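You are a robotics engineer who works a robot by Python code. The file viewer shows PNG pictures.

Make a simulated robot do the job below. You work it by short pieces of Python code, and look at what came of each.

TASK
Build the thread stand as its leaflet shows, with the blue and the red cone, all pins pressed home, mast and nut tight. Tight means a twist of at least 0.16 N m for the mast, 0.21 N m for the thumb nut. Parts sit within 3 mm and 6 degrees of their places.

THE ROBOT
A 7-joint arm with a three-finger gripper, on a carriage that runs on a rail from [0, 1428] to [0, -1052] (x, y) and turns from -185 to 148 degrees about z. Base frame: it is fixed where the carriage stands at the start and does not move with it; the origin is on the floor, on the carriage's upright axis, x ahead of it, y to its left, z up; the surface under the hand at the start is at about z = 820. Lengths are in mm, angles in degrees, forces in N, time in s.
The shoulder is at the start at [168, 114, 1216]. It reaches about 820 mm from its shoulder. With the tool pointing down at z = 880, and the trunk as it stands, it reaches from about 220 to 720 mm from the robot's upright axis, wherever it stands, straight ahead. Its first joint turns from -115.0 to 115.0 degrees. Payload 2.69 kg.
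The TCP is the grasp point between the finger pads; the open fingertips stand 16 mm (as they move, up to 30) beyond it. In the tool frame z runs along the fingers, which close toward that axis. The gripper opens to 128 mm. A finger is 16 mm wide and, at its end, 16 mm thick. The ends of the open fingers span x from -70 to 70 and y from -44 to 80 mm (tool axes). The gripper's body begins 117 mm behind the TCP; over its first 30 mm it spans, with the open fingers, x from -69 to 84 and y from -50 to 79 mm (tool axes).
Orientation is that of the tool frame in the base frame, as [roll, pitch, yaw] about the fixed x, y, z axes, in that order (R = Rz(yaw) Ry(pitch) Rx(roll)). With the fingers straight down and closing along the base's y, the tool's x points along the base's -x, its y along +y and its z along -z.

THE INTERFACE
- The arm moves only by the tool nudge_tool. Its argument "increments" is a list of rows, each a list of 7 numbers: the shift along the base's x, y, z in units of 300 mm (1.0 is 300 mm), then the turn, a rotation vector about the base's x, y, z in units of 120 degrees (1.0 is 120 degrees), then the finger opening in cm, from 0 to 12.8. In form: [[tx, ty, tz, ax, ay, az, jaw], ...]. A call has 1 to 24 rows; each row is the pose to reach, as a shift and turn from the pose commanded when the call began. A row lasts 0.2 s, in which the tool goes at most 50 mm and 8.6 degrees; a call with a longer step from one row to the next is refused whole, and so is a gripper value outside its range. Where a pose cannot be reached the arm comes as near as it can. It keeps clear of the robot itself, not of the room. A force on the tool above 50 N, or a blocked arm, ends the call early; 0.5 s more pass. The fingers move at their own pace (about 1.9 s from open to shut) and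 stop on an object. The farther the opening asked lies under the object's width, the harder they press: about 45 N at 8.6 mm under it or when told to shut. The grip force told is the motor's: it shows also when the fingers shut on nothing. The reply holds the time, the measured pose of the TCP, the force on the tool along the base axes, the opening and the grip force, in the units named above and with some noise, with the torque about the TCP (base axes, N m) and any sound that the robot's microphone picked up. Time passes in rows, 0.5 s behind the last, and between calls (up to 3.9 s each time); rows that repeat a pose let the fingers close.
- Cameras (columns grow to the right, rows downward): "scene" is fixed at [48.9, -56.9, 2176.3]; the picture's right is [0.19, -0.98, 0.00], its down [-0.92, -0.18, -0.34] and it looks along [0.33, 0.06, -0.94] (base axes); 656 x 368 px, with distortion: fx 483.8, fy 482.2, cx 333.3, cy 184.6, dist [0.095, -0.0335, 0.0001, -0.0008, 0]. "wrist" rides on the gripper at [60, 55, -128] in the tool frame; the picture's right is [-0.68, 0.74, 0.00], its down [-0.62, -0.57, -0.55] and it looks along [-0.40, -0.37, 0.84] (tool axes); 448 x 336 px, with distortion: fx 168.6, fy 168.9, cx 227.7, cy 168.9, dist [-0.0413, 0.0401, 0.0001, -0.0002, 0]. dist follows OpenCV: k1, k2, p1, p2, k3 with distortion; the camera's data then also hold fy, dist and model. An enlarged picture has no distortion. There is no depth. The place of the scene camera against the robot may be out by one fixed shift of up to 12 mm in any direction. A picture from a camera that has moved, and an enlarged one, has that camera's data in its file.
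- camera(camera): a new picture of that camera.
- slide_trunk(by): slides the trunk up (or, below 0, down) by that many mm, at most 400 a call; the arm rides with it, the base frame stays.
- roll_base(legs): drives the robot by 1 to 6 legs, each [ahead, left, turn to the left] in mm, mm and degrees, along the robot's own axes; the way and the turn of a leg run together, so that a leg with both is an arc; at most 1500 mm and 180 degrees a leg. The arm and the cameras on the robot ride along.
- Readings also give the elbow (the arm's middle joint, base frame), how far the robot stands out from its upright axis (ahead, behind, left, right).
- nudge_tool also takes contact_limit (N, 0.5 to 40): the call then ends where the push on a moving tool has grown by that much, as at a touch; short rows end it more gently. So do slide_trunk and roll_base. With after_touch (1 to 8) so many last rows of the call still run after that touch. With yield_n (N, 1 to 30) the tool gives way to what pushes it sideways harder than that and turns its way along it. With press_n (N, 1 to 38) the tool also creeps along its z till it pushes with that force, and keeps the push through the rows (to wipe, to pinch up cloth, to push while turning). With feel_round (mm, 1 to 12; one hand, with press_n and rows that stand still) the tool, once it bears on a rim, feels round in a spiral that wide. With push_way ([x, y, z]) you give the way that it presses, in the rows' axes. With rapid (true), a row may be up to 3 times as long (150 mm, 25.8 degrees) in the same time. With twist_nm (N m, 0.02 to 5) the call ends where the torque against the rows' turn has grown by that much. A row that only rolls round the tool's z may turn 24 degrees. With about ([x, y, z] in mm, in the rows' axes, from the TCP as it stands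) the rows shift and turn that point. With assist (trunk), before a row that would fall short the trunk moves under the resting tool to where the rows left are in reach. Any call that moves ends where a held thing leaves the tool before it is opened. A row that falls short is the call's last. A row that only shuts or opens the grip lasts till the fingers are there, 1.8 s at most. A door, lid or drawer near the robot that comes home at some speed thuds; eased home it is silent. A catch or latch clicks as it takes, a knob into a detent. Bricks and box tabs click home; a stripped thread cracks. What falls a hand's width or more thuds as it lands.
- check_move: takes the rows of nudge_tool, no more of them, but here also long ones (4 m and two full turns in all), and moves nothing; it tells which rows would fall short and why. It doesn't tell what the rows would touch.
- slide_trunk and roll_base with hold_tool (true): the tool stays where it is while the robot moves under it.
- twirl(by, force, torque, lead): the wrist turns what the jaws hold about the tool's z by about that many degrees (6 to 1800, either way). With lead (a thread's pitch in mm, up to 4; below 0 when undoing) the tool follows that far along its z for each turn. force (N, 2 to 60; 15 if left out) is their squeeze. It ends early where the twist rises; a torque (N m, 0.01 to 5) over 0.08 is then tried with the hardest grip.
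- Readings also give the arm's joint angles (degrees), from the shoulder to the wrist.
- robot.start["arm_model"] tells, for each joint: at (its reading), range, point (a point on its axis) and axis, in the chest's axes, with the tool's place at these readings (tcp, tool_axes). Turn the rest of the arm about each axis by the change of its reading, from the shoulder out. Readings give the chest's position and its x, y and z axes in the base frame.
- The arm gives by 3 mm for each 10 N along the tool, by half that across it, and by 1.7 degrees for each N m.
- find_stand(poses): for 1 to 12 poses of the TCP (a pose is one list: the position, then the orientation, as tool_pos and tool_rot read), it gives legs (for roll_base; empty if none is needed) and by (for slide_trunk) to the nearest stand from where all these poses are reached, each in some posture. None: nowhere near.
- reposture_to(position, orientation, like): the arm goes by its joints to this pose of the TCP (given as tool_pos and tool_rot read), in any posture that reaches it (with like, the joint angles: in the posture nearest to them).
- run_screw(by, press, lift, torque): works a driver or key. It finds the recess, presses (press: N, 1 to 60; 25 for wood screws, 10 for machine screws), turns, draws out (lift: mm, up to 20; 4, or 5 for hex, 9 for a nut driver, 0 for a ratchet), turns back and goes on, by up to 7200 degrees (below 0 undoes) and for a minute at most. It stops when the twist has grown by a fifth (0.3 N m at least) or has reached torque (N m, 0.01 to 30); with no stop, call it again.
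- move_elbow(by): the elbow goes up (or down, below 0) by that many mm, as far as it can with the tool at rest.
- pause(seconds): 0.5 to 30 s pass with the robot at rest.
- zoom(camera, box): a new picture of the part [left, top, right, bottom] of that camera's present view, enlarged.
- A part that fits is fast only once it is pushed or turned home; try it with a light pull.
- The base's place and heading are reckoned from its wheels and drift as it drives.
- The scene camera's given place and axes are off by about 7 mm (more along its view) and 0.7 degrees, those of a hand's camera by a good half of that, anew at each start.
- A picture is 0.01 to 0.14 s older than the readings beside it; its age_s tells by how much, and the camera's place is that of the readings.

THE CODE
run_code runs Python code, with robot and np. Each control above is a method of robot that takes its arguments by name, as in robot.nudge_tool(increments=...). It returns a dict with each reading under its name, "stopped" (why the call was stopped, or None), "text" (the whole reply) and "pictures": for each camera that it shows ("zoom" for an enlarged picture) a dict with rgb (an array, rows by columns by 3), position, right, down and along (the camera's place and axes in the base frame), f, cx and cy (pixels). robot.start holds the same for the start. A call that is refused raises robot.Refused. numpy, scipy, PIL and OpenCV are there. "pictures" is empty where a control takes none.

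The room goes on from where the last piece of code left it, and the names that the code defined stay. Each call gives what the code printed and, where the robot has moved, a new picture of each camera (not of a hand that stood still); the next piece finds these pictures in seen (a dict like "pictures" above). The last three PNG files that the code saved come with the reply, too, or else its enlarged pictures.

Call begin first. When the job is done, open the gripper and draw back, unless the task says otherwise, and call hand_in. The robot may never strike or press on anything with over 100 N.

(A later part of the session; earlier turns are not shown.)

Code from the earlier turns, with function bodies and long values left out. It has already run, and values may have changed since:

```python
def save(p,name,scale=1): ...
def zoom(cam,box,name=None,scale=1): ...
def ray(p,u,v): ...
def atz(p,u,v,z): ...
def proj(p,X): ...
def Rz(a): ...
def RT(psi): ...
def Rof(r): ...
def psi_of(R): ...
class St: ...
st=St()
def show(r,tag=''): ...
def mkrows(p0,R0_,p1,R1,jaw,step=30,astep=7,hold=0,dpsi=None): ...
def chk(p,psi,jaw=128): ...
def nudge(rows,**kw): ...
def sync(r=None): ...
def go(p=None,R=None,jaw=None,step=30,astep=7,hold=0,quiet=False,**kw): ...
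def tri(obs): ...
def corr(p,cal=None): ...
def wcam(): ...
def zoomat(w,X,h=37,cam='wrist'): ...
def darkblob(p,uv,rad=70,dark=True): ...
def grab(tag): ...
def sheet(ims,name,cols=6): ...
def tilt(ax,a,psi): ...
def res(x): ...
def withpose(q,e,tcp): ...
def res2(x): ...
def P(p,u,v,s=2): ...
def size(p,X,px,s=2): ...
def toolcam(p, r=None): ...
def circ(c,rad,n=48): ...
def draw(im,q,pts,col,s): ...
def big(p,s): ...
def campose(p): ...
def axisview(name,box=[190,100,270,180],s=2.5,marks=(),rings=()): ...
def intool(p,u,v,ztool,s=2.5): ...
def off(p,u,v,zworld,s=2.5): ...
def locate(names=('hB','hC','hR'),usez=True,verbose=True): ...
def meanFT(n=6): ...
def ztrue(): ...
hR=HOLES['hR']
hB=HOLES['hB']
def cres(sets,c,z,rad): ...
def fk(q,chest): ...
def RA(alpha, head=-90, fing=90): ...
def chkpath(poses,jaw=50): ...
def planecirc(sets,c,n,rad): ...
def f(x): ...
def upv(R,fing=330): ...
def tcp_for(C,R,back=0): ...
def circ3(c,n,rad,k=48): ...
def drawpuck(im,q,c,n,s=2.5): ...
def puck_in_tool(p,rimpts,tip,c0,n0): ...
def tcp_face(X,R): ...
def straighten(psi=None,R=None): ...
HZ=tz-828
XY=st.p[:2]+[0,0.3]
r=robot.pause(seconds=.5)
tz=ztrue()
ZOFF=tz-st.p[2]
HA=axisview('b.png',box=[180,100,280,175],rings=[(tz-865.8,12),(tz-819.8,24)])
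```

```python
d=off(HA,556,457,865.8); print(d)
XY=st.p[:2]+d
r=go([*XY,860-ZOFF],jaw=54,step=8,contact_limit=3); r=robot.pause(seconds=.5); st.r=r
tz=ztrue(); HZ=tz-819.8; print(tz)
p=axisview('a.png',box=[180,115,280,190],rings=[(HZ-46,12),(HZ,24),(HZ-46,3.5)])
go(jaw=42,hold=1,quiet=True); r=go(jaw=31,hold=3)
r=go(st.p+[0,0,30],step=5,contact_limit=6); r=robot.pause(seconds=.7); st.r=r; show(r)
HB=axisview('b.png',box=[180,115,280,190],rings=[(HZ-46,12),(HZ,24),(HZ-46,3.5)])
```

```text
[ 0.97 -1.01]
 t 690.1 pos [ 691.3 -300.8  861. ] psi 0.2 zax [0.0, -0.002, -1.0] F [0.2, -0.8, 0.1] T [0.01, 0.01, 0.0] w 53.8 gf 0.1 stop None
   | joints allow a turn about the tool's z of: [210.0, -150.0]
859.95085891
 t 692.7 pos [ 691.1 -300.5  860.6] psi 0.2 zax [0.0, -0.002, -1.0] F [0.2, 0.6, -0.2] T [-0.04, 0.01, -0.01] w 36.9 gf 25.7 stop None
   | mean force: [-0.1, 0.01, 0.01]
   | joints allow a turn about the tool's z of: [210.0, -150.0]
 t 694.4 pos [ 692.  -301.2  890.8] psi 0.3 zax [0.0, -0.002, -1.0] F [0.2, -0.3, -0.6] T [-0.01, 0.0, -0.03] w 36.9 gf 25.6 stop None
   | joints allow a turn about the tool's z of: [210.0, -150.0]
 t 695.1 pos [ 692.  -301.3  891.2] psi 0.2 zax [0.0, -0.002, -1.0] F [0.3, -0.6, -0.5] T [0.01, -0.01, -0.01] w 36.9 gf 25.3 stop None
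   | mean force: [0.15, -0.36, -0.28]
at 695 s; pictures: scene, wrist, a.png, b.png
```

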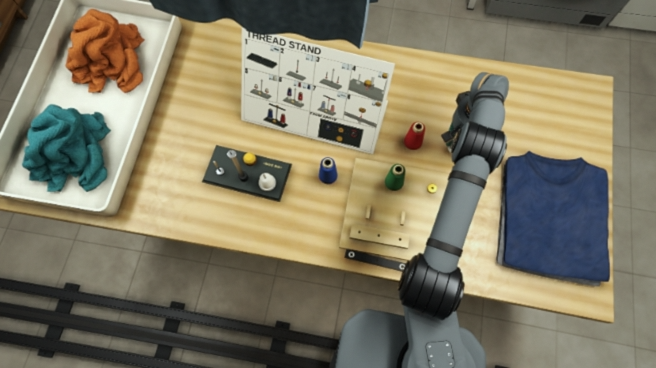

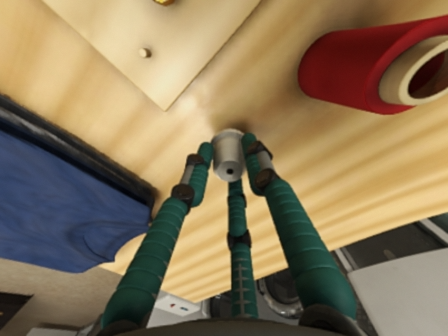

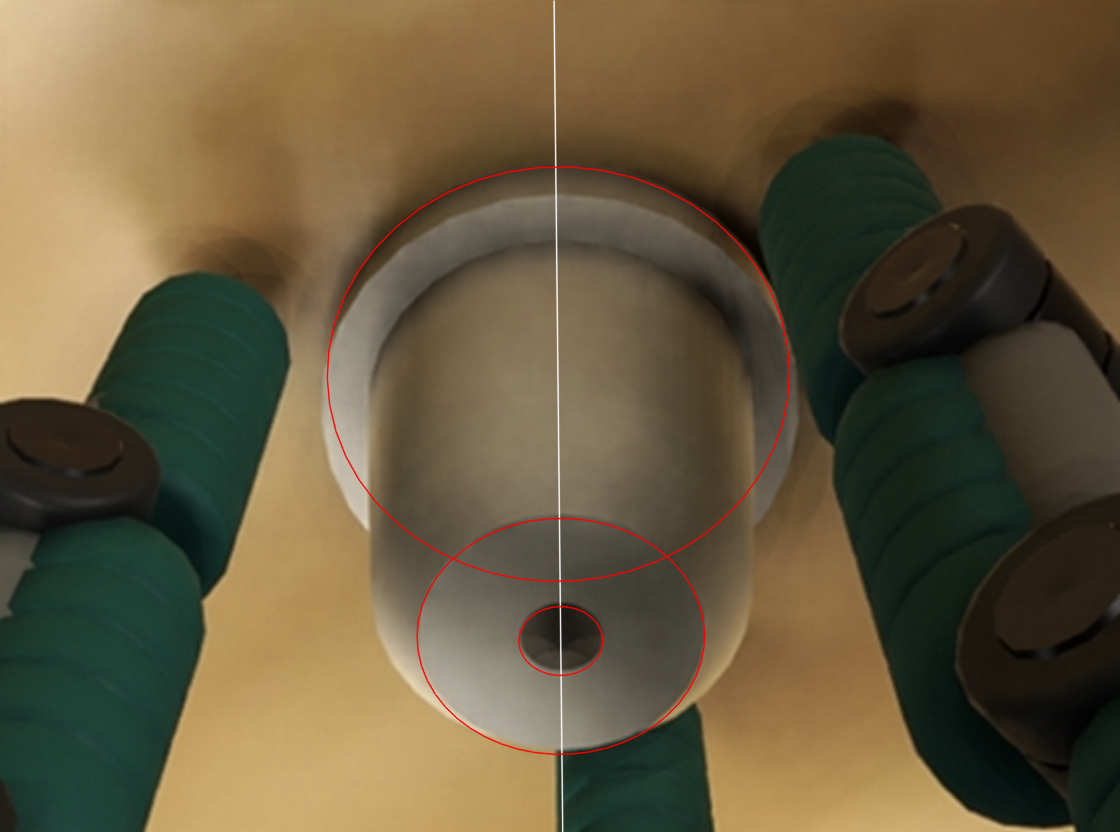

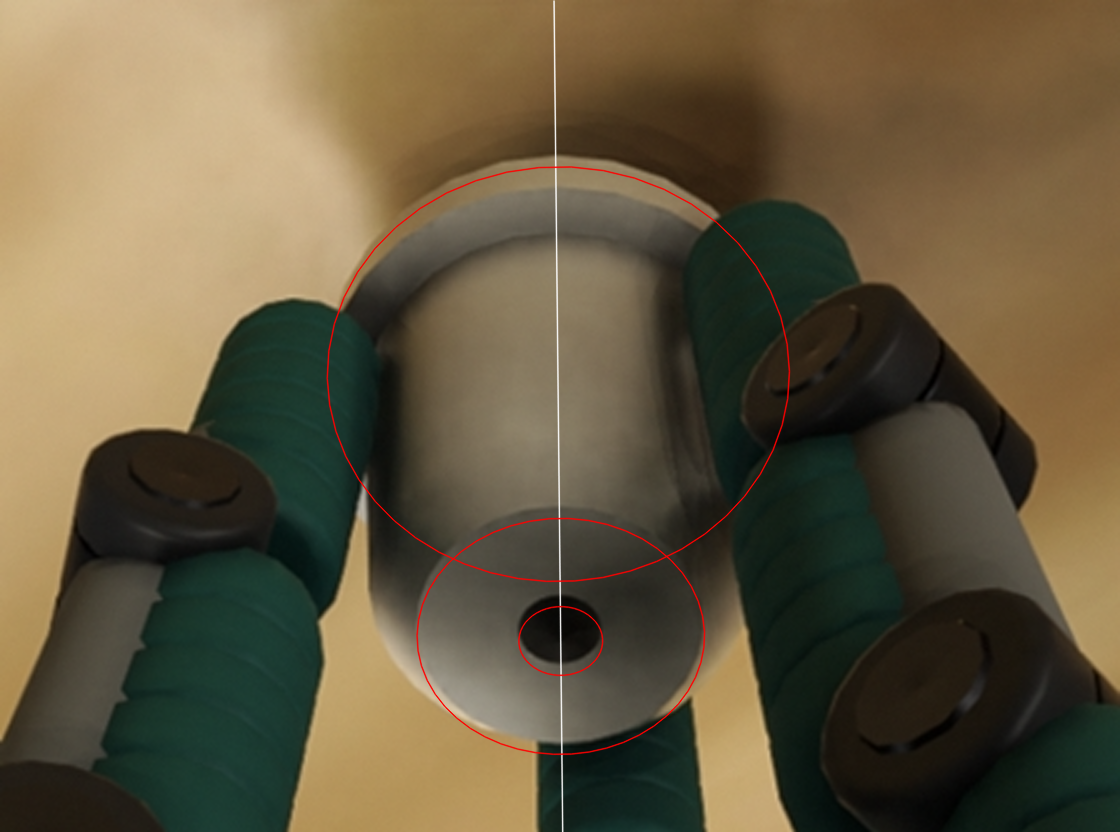

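```python
HZ=41.8
go([st.p[0],st.p[1],1000],step=20,quiet=True)
go([520,-300,1120],step=25,quiet=True)
r=robot.roll_base(legs=[[0,260,0]]); st.r=r; show(r); print(r['robot x, y, heading']); r=robot.pause(seconds=.5); st.r=r; sync()
go([hR[0]-1.3,hR[1],1120],R=-4,step=30,quiet=True)
r=go([hR[0]-1.3,hR[1],1040],step=15,contact_limit=3); r=robot.pause(seconds=.5); st.r=r; print(r['joint angles'])
tz=ztrue(); ZOFF=tz-st.p[2]; print(tz)
HC1=axisview('a.png',box=[190,90,270,150],rings=[(tz-846.7,10.9),(tz-919,3),(HZ,24)])
```

```text
t 701.3 pos [ 517.7  -39.2 1119.9] psi 0.4 zax [0.002, -0.002, -1.0] F [0.0, 0.8, -0.5] T [-0.04, 0.0, -0.01] w 36.9 gf 25.5 stop None
[0.1, 3.6, 0.4]
 t 708.9 pos [ 490.4  369.8 1038.6] psi -4.1 zax [-0.003, 0.0, -1.0] F [-0.9, 0.1, 0.0] T [-0.02, -0.01, -0.01] w 36.9 gf 25.6 stop None
   | joints allow a turn about the tool's z of: [170.0, -200.0]
[-61.6, 29.1, 39.2, 82.9, -18.5, 68.1, 18.0]
1037.970630985
at 709 s; pictures: scene, wrist, a.png
```

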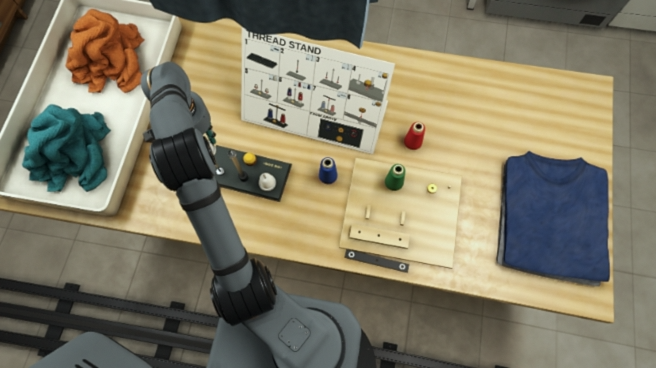

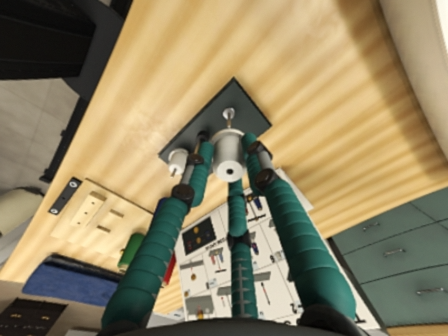

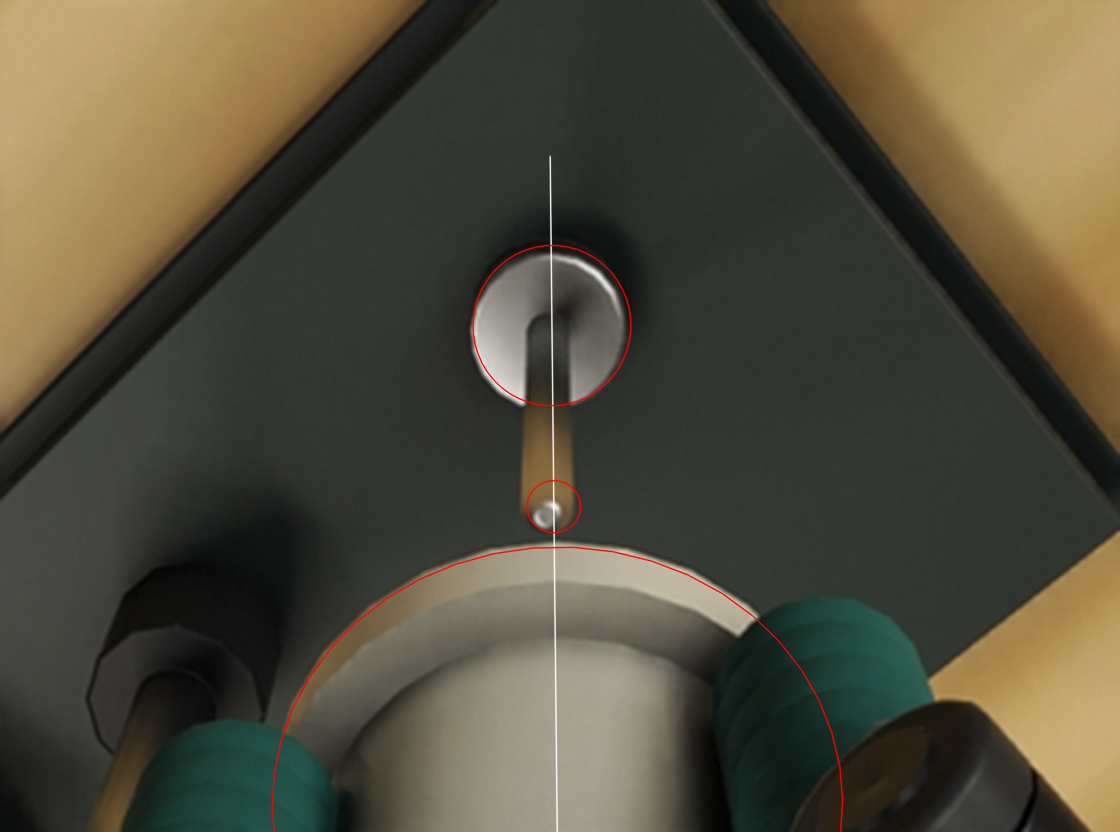

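```python
d=off(HC1,548,330,846.7); d2=off(HC1,547,508,919); print(d,d2)
XY=st.p[:2]+(d+d2)/2
r=go([*XY,972],step=12,contact_limit=3); r=robot.pause(seconds=.5); st.r=r
tz=ztrue(); ZOFF=tz-st.p[2]
HC2=axisview('a.png',box=[190,90,270,150],rings=[(tz-846.7,10.9),(HZ,24)])
```

```text
[-0.02 -0.64] [-0.38 -0.61]
 t 712.6 pos [490.3 369.9 972. ] psi -4.1 zax [-0.004, -0.001, -1.0] F [0.2, -0.1, -0.8] T [0.02, -0.01, 0.03] w 36.9 gf 25.4 stop None
   | joints allow a turn about the tool's z of: [160.0, -200.0]
at 713 s; pictures: scene, wrist, a.png
```

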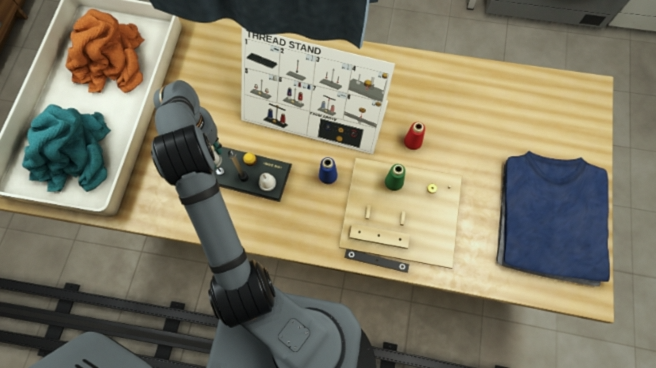

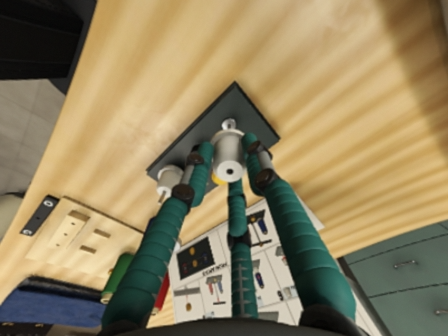

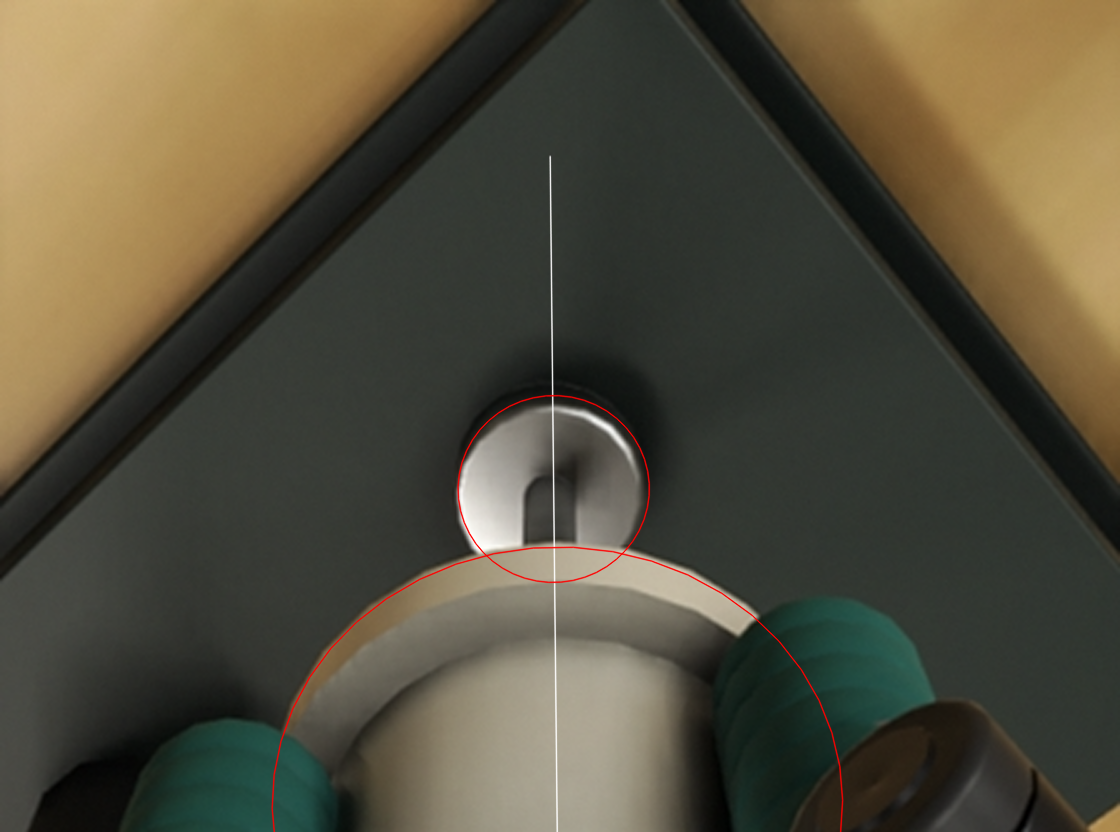

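```python
d=off(HC2,548,498,846.7); print(d)
XY=st.p[:2]+d
r=go([*XY,968],step=2,contact_limit=3)
r=go([*XY,948],step=1,contact_limit=5)
if not r['stopped']:
    r=go([*XY,902],step=2.5,contact_limit=6)
if not r['stopped']:
    r=go([*XY,882],step=1,contact_limit=6)
r=robot.pause(seconds=.6); st.r=r; show(r); tz=ztrue(); print('holder bottom',tz-HZ)
p=axisview('b.png',box=[160,115,300,220],rings=[(HZ-46,12),(HZ,24),(HZ-46,3.5)])
```

```text
[ 0.18 -1.01]
 t 714.1 pos [489.6 369.2 966.8] psi -4.2 zax [-0.002, 0.002, -1.0] F [0.4, -0.6, -0.3] T [0.02, 0.03, -0.01] w 36.9 gf 25.6 stop None
   | joints allow a turn about the tool's z of: [160.0, -200.0]
 t 718.5 pos [490.7 369.8 947.9] psi -4.1 zax [-0.003, 0.004, -1.0] F [-0.2, -0.2, -0.1] T [-0.01, 0.03, 0.02] w 36.9 gf 25.4 stop None
   | joints allow a turn about the tool's z of: [160.0, -210.0]
 t 722.7 pos [490.8 369.6 902. ] psi -4.1 zax [-0.003, 0.004, -1.0] F [-0.1, -0.7, -1.4] T [0.0, 0.01, 0.0] w 36.9 gf 24.7 stop None
   | joints allow a turn about the tool's z of: [160.0, -210.0]
STOP t 726.5 pos [491.1 369.8 889.5] psi -4.1 zax [-0.003, 0.004, -1.0] F [0.0, 0.2, 0.9] T [0.03, 0.01, -0.03] w 36.9 gf 25.6 stop stopped in row 17: the force on the tool changed by as much as was asked; the commanded pose now lies on the row's line, as far along as the tool got
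   | joints allow a turn about the tool's z of: [160.0, -210.0]
   | stopped in row 17: the force on the tool changed by as much as was asked; the commanded pose now lies on the row's line, as far along as the tool got
 t 727.1 pos [491.2 369.8 889.5] psi -4.1 zax [-0.003, 0.004, -1.0] F [0.0, 0.6, 0.1] T [0.02, 0.01, 0.01] w 36.9 gf 25.1 stop None
   | mean force: [0.0, 0.37, 0.24]
holder bottom 846.06867589
at 727 s; pictures: scene, wrist, b.png
```

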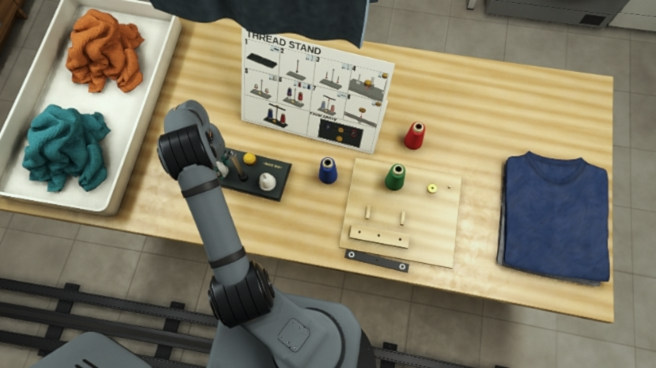

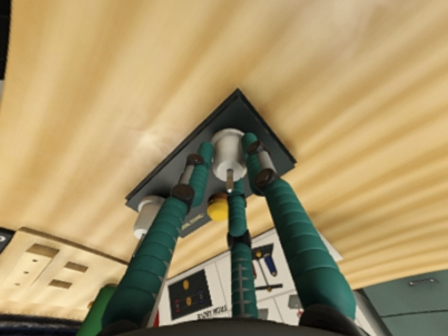

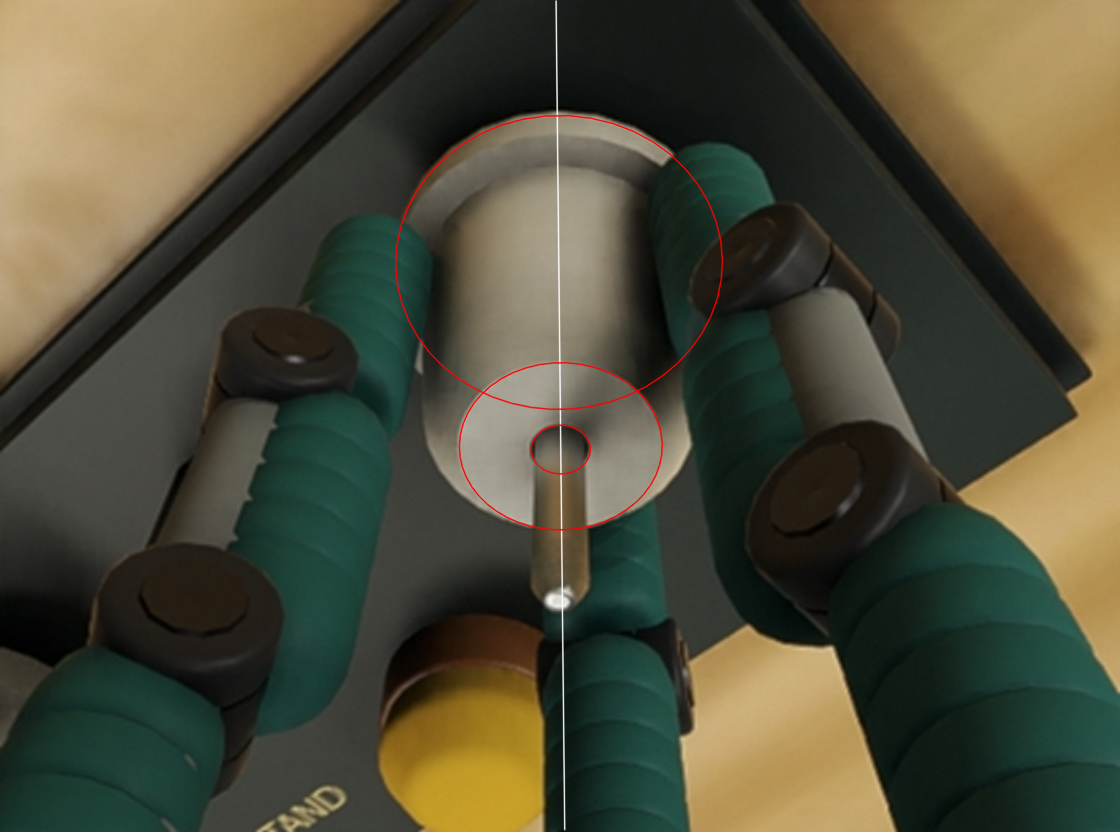

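```python
r=go(jaw=50,hold=3)
r=go([st.p[0],st.p[1],960],step=10,contact_limit=3,quiet=True)
r=go([st.p[0],st.p[1]+8,1100],step=20,contact_limit=3,quiet=True)
go([540,58,1100],R=0,jaw=66,step=30,quiet=True)
r=go([540,58,1000],step=15,contact_limit=3); r=robot.pause(seconds=.5); st.r=r
tz=ztrue(); ZOFF=tz-st.p[2]; print(tz)
BA=axisview('a.png',box=[175,95,285,177],rings=[(tz-929,13.5),(tz-917,21),(tz-824,28)])
```

```text
t 728.3 pos [491.2 369.8 889.5] psi -4.1 zax [-0.003, 0.004, -1.0] F [-0.5, -0.1, 0.5] T [0.02, 0.02, -0.02] w 50.0 gf 0.3 stop None
   | mean force: [0.07, 0.0, -0.1]
   | joints allow a turn about the tool's z of: [160.0, -210.0]
 t 744.8 pos [ 539.8   57.1 1000.4] psi -0.2 zax [-0.004, -0.003, -1.0] F [0.5, 0.9, 0.0] T [-0.01, 0.0, -0.01] w 66.2 gf 0.1 stop None
   | joints allow a turn about the tool's z of: [200.0, -170.0]
999.6360098849999
at 745 s; pictures: scene, wrist, a.png
```

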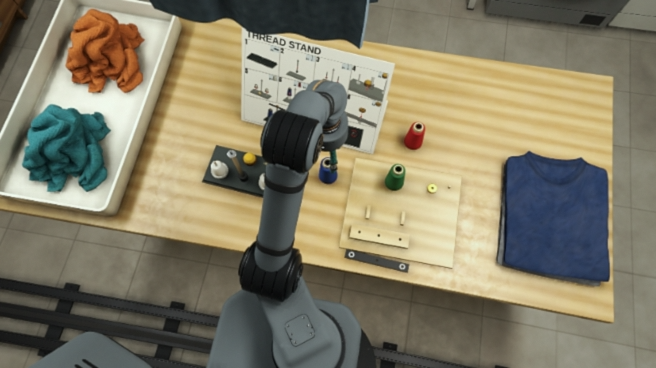

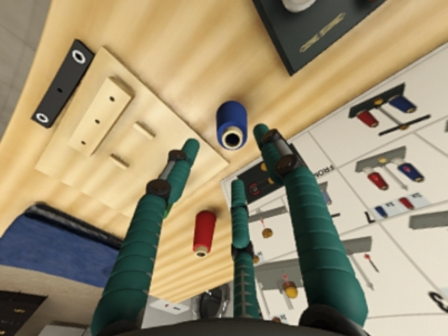

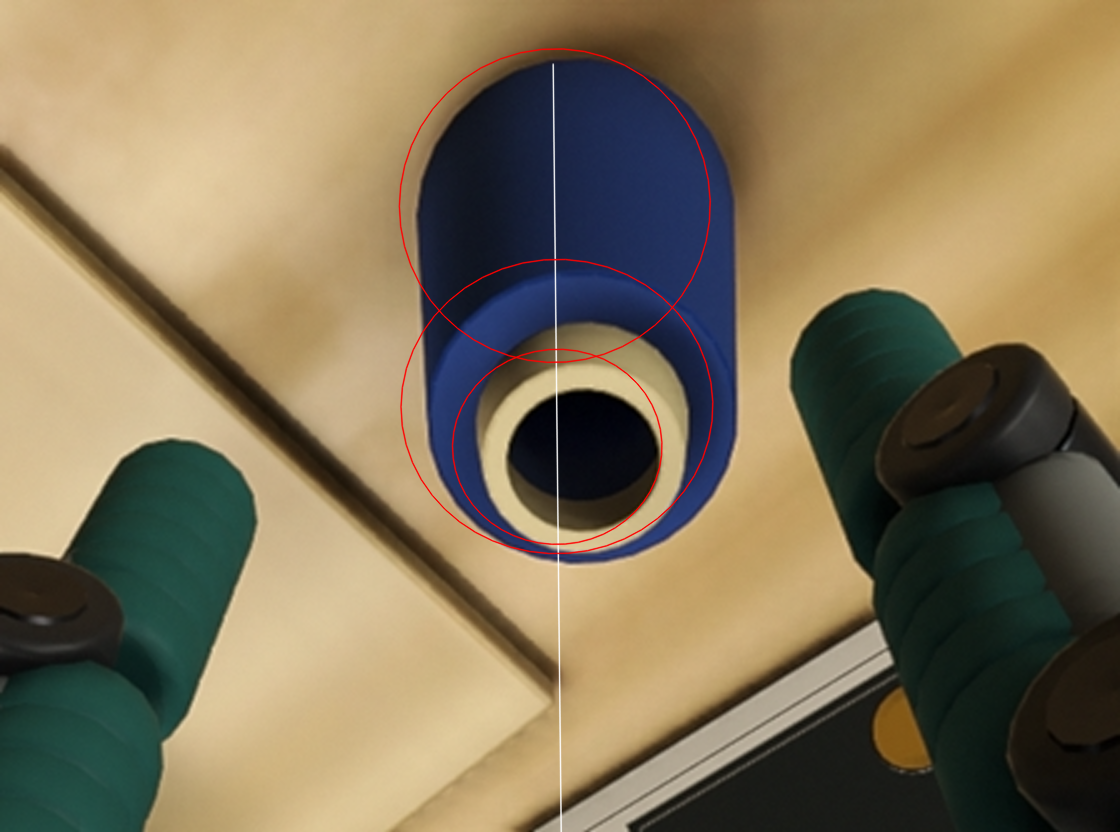

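```python
d=off(BA,584,459,929); print(d)
XY=st.p[:2]+d
r=go([*XY,965],step=10,contact_limit=3,quiet=True)
r=go([*XY,905-ZOFF],step=8,contact_limit=3); r=robot.pause(seconds=.5); st.r=r
tz=ztrue(); KZ=tz-819.8; print(tz)
p=axisview('a.png',box=[155,105,305,217],rings=[(KZ-109.2,13.5),(KZ-97,21),(KZ-4,28)])
go(jaw=54,hold=1,quiet=True); r=go(jaw=43,hold=3)
r=go(st.p+[0,0,30],step=5,contact_limit=6); r=robot.pause(seconds=.7); st.r=r; show(r)
p=axisview('b.png',box=[155,105,305,217],rings=[(KZ-109.2,13.5),(KZ-97,21),(KZ-4,28)])
```

```text
[3.35 1.76]
 t 750.0 pos [541.9  58.6 904.8] psi -0.1 zax [-0.002, -0.003, -1.0] F [0.4, 0.5, 0.2] T [-0.02, -0.02, -0.04] w 66.2 gf 0.1 stop None
   | joints allow a turn about the tool's z of: [190.0, -170.0]
904.07668153
 t 752.7 pos [541.8  58.8 904.8] psi 0.3 zax [-0.002, -0.002, -1.0] F [-0.2, 0.2, -0.3] T [0.03, -0.04, -0.05] w 47.6 gf 17.7 stop None
   | mean force: [-0.13, 0.18, -0.05]
   | joints allow a turn about the tool's z of: [190.0, -170.0]
 t 754.3 pos [543.6  59.5 935.4] psi 0.4 zax [-0.003, -0.002, -1.0] F [0.4, -0.2, -1.1] T [0.01, -0.01, -0.01] w 47.6 gf 17.6 stop None
   | joints allow a turn about the tool's z of: [200.0, -170.0]
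 t 755.0 pos [543.9  59.5 935. ] psi 0.4 zax [-0.002, -0.002, -1.0] F [0.7, -0.5, -1.7] T [-0.01, -0.05, -0.01] w 47.6 gf 17.6 stop None
   | mean force: [0.12, -0.06, -0.96]
at 755 s; pictures: scene, wrist, a.png, b.png
```

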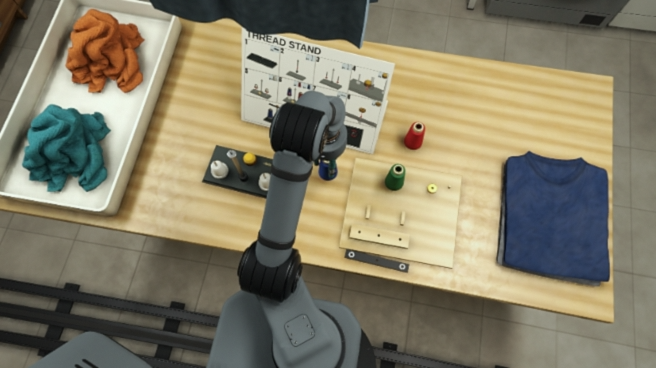

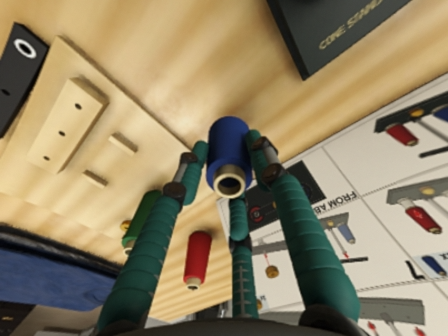

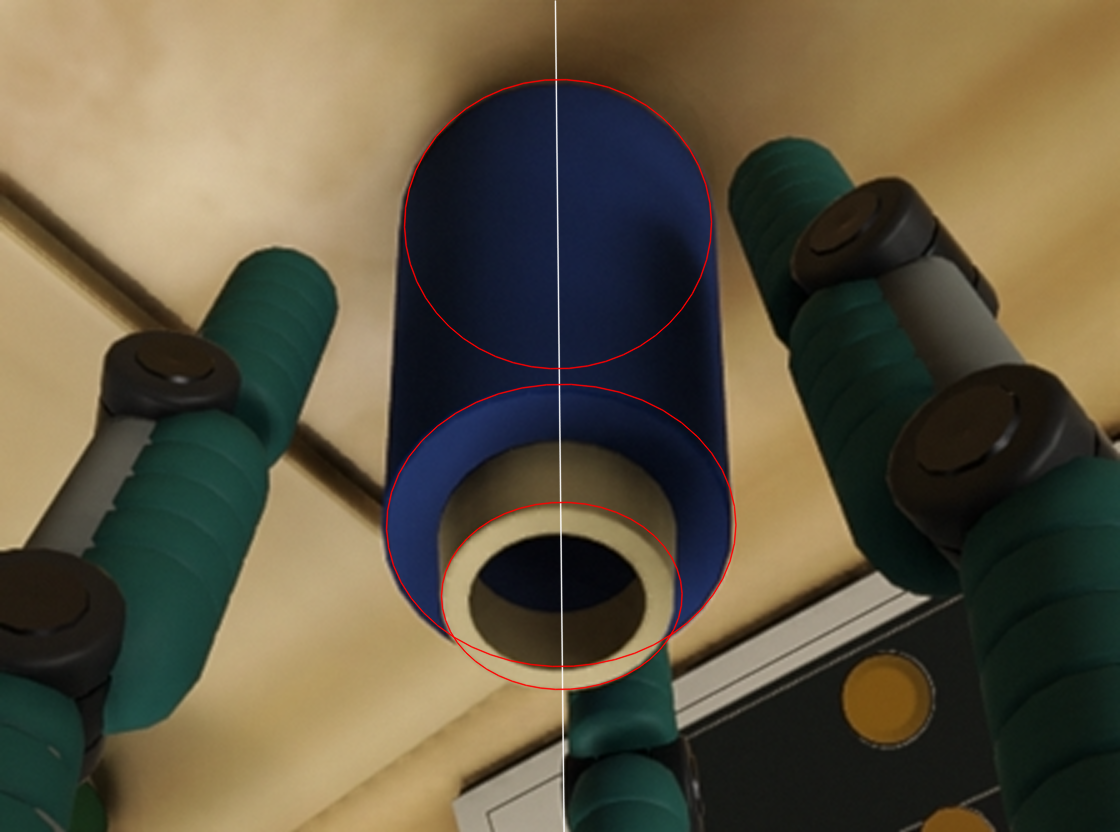

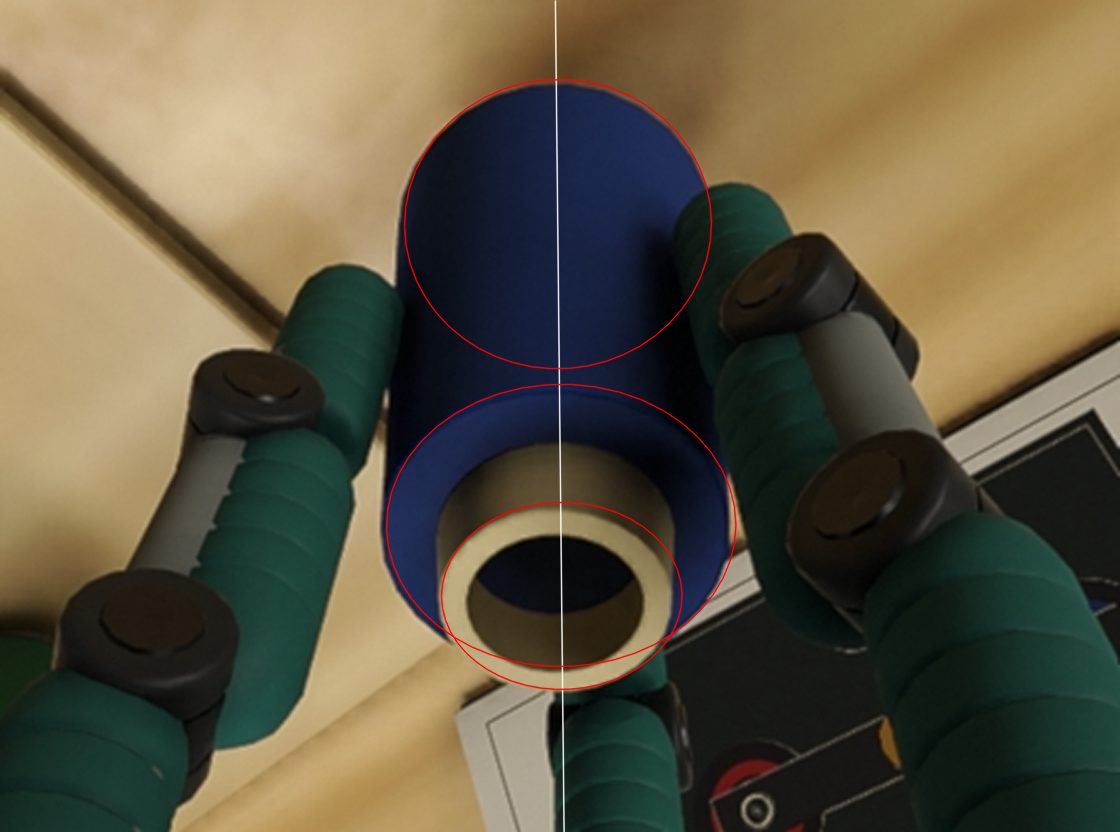

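```python
go([st.p[0],st.p[1],1100],step=20,quiet=True)
go([hB[0]-1.6,hB[1]-0.5,1100],R=56,step=20,quiet=True); r=robot.pause(seconds=.6); st.r=r; show(r)
tz=ztrue(); ZOFF=tz-st.p[2]; print(tz)
BB=axisview('a.png',box=[190,85,270,145],rings=[(tz-846.5,24),(tz-852,24),(tz-892.5,12),(tz-892.5,3.5),(KZ-4,28)])
```

```text
t 760.1 pos [ 478.4  224.1 1100.7] psi 55.9 zax [0.003, 0.002, -1.0] F [0.2, -0.6, -0.9] T [0.02, 0.01, 0.01] w 47.6 gf 17.6 stop None
   | mean force: [0.35, 0.32, -0.87]
1099.360173045
at 760 s; pictures: scene, wrist, a.png
```

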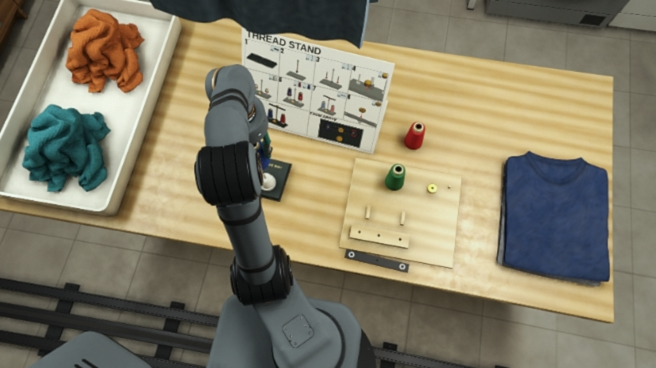

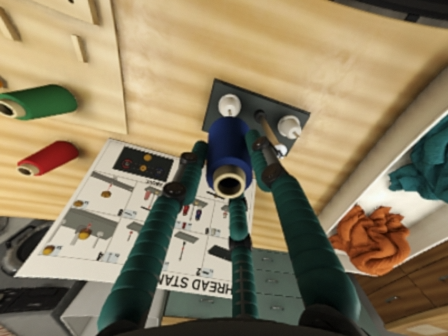

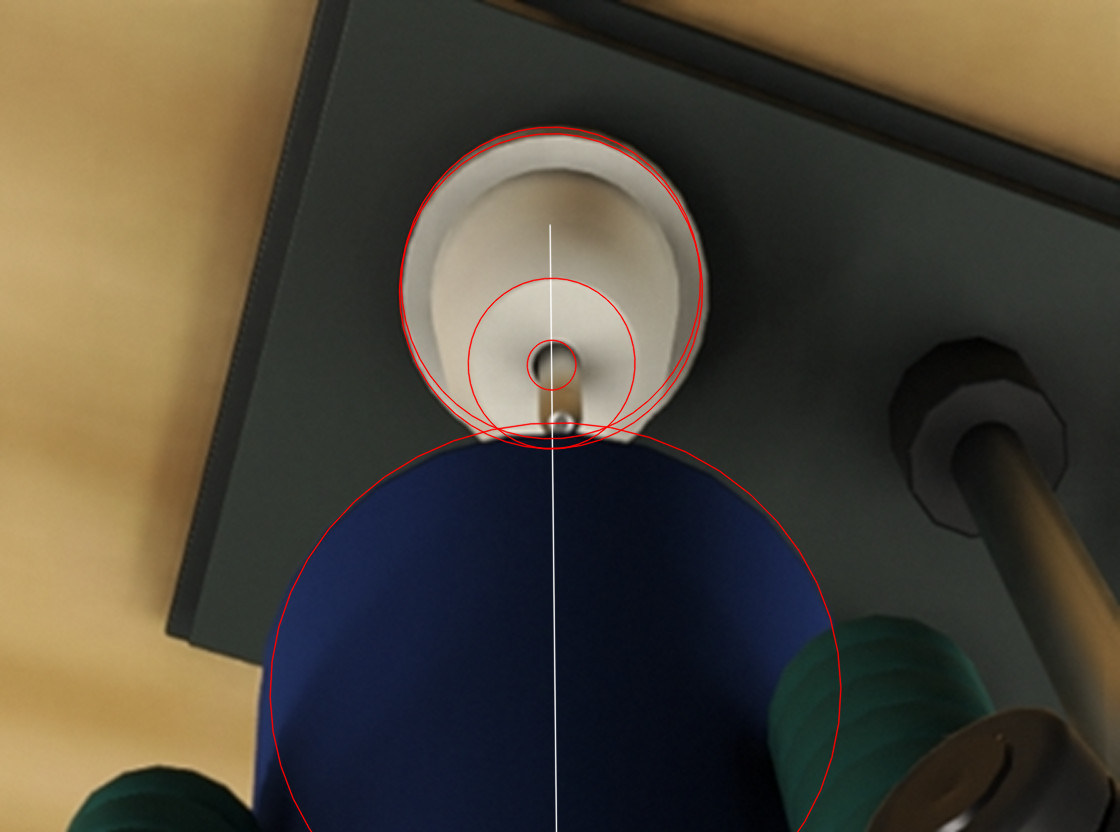

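```python
d=off(BB,557,366,892.5); print(d)
XY=st.p[:2]+d*0.5
r=go([*XY,1012],step=12,contact_limit=3,quiet=True)
r=go([*XY,955],step=3,contact_limit=4)
if not r['stopped']: r=go([*XY,930],step=1.2,contact_limit=4)
r=robot.pause(seconds=.6); st.r=r; show(r); tz=ztrue(); print('cone bottom',tz-KZ)
p=axisview('b.png',box=[155,105,305,217],rings=[(KZ-109.2,13.5),(KZ-97,21),(KZ-4,28)])
```

```text
[-0.06  0.88]
 t 768.2 pos [479.5 225.4 955. ] psi 56.1 zax [0.005, -0.001, -1.0] F [-0.2, -0.9, -1.5] T [0.04, -0.03, -0.02] w 47.6 gf 17.7 stop None
   | joints allow a turn about the tool's z of: [230.0, -140.0]
STOP t 771.6 pos [479.3 225.1 942.2] psi 56.0 zax [0.005, -0.001, -1.0] F [-0.1, -0.5, 1.0] T [0.01, 0.0, 0.03] w 47.6 gf 17.4 stop stopped in row 14: the force on the tool changed by as much as was asked; the commanded pose now lies on the row's line, as far along as the tool got
   | joints allow a turn about the tool's z of: [230.0, -140.0]
   | stopped in row 14: the force on the tool changed by as much as was asked; the commanded pose now lies on the row's line, as far along as the tool got
 t 772.2 pos [479.3 225.1 942.2] psi 56.0 zax [0.005, -0.001, -1.0] F [0.3, 0.1, -0.6] T [0.01, -0.02, 0.03] w 47.6 gf 17.4 stop None
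   | mean force: [0.25, 0.19, 0.1]
cone bottom 856.0260295749999
at 772 s; pictures: scene, wrist, b.png
```

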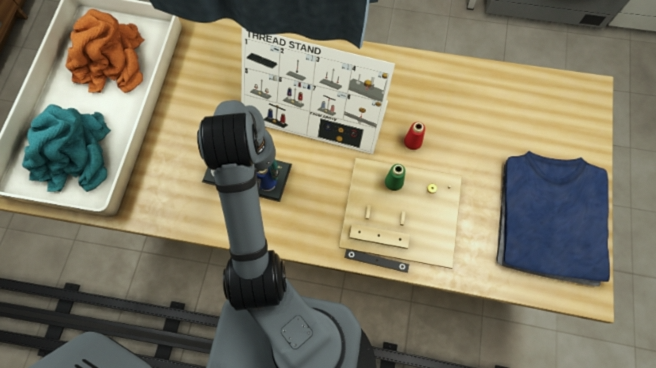

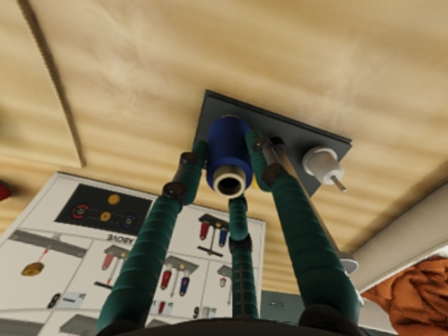

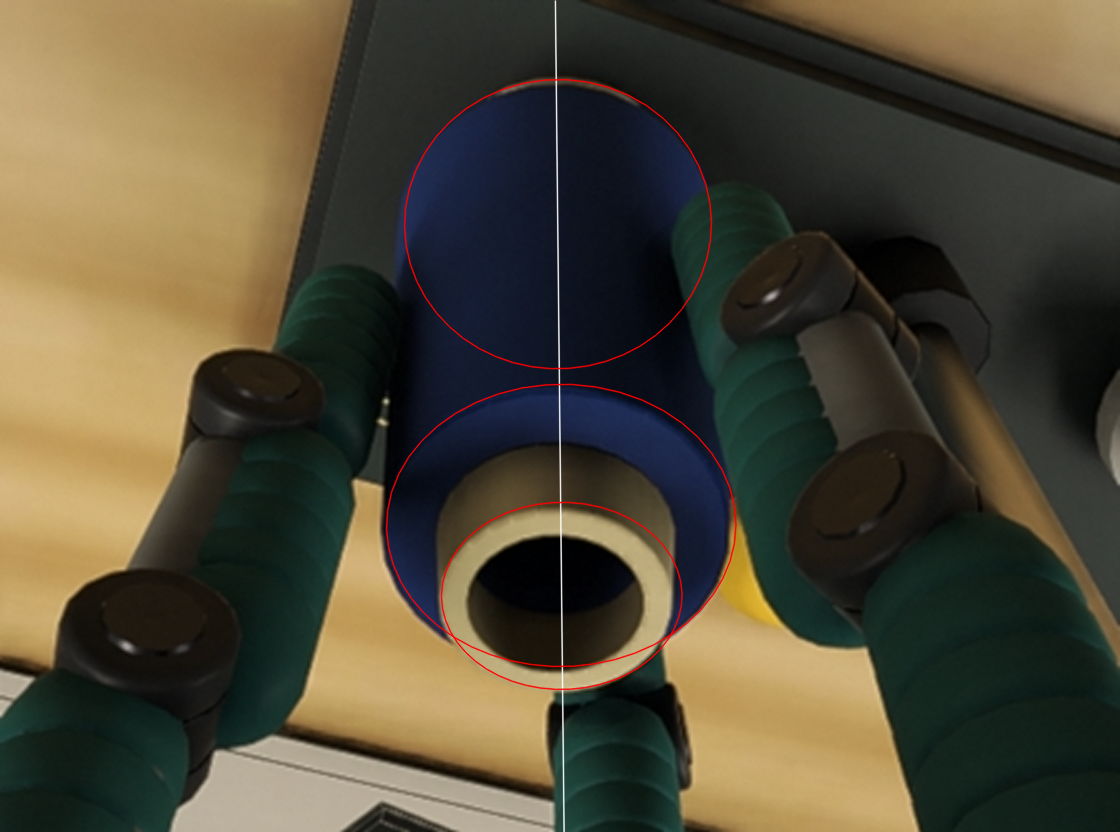

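```python
p0=st.p.copy()
for k in range(3):
    r=go(st.p+[0,0,-1.2],step=0.6,hold=3)
r=robot.pause(seconds=.6); st.r=r; tz=ztrue(); print('cone bottom',tz-KZ)
p=axisview('b.png',box=[155,105,305,217],rings=[(KZ-109.2,13.5),(KZ-97,21),(KZ-4,28)])
```

```text
t 773.3 pos [479.3 225.1 942.1] psi 56.0 zax [0.005, -0.001, -1.0] F [0.1, 0.4, 3.5] T [0.02, 0.02, 0.01] w 47.6 gf 17.7 stop None
   | mean force: [0.2, -0.05, 2.81]
   | joints allow a turn about the tool's z of: [230.0, -140.0]
 t 774.4 pos [479.2 225.  942.1] psi 56.0 zax [0.005, -0.001, -1.0] F [0.3, 0.6, 6.0] T [-0.01, 0.06, 0.03] w 47.6 gf 17.4 stop None
   | mean force: [0.08, -0.04, 5.19]
   | joints allow a turn about the tool's z of: [230.0, -140.0]
 t 775.5 pos [479.2 225.  942.1] psi 56.0 zax [0.006, -0.0, -1.0] F [-1.4, 0.7, 10.9] T [0.0, 0.11, -0.04] w 47.6 gf 18.0 stop None
   | mean force: [-0.18, 0.35, 10.49]
   | joints allow a turn about the tool's z of: [230.0, -140.0]
cone bottom 855.96322235
at 776 s; pictures: scene, wrist, b.png
```

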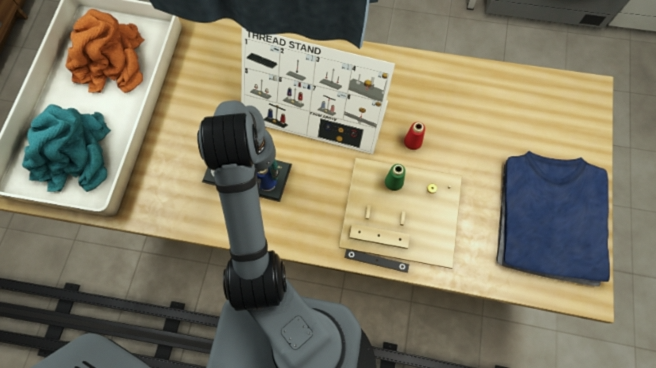

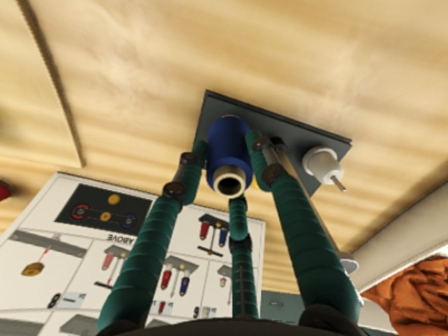

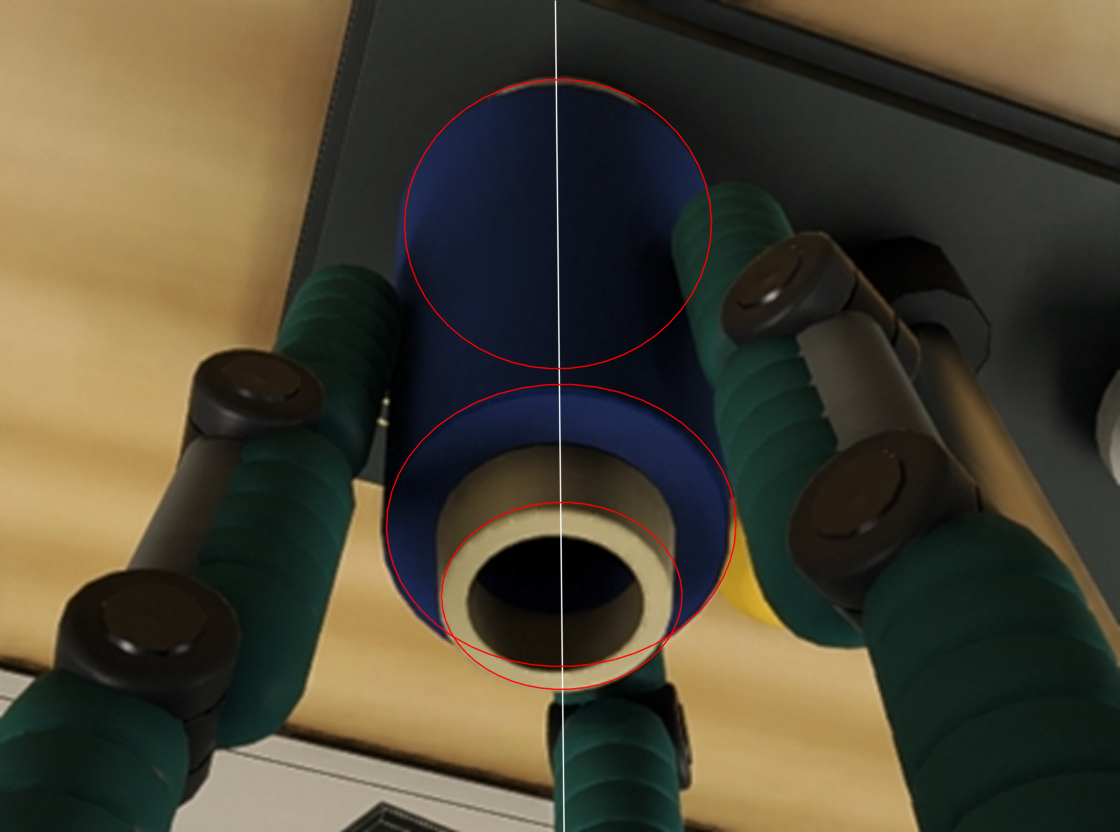

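```python
r=go(p0,step=1.2,quiet=True)
r=go(jaw=60,hold=3)
r=go([st.p[0],st.p[1],1010],step=10,contact_limit=3,quiet=True)
r=go([st.p[0],st.p[1]-8,1100],step=20,contact_limit=3,quiet=True)
go([560,-100,1080],R=0,jaw=66,step=30,quiet=True)
t=chkpath([((688.5,-171.3,1020),RT(0)),((688.5,-171.3,900),RT(0))]); print(t)
if 'every' in t:
    go([688.5,-171.3,1020],step=20,quiet=True)
    r=go([688.5,-171.3,995],step=15,contact_limit=3); r=robot.pause(seconds=.5); st.r=r; print(r['joint angles'])
    tz=ztrue(); ZOFF=tz-st.p[2]; print(tz)
    BA=axisview('a.png',box=[175,95,285,177],rings=[(tz-929,13.5),(tz-917,21),(tz-824,28)])
zoom('scene',[195,120,305,210],'c.png',1.6)
```

```text
t 778.2 pos [478.9 226.1 940.3] psi 56.0 zax [0.004, -0.001, -1.0] F [0.0, -0.6, -0.2] T [-0.01, -0.01, -0.01] w 59.5 gf 0.0 stop None
   | mean force: [-0.06, 0.01, 0.21]
   | joints allow a turn about the tool's z of: [230.0, -140.0]
every row is in reach
 t 791.6 pos [ 688.8 -171.3  993.3] psi 0.2 zax [-0.002, 0.003, -1.0] F [-0.5, 0.3, -0.7] T [-0.02, -0.01, -0.03] w 65.8 gf 0.1 stop None
   | joints allow a turn about the tool's z of: [230.0, -130.0]
[2.4, 17.4, 61.9, 47.5, -24.2, 83.9, -43.9]
993.102382685
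at 792 s; pictures: scene, wrist, a.png, c.png
```

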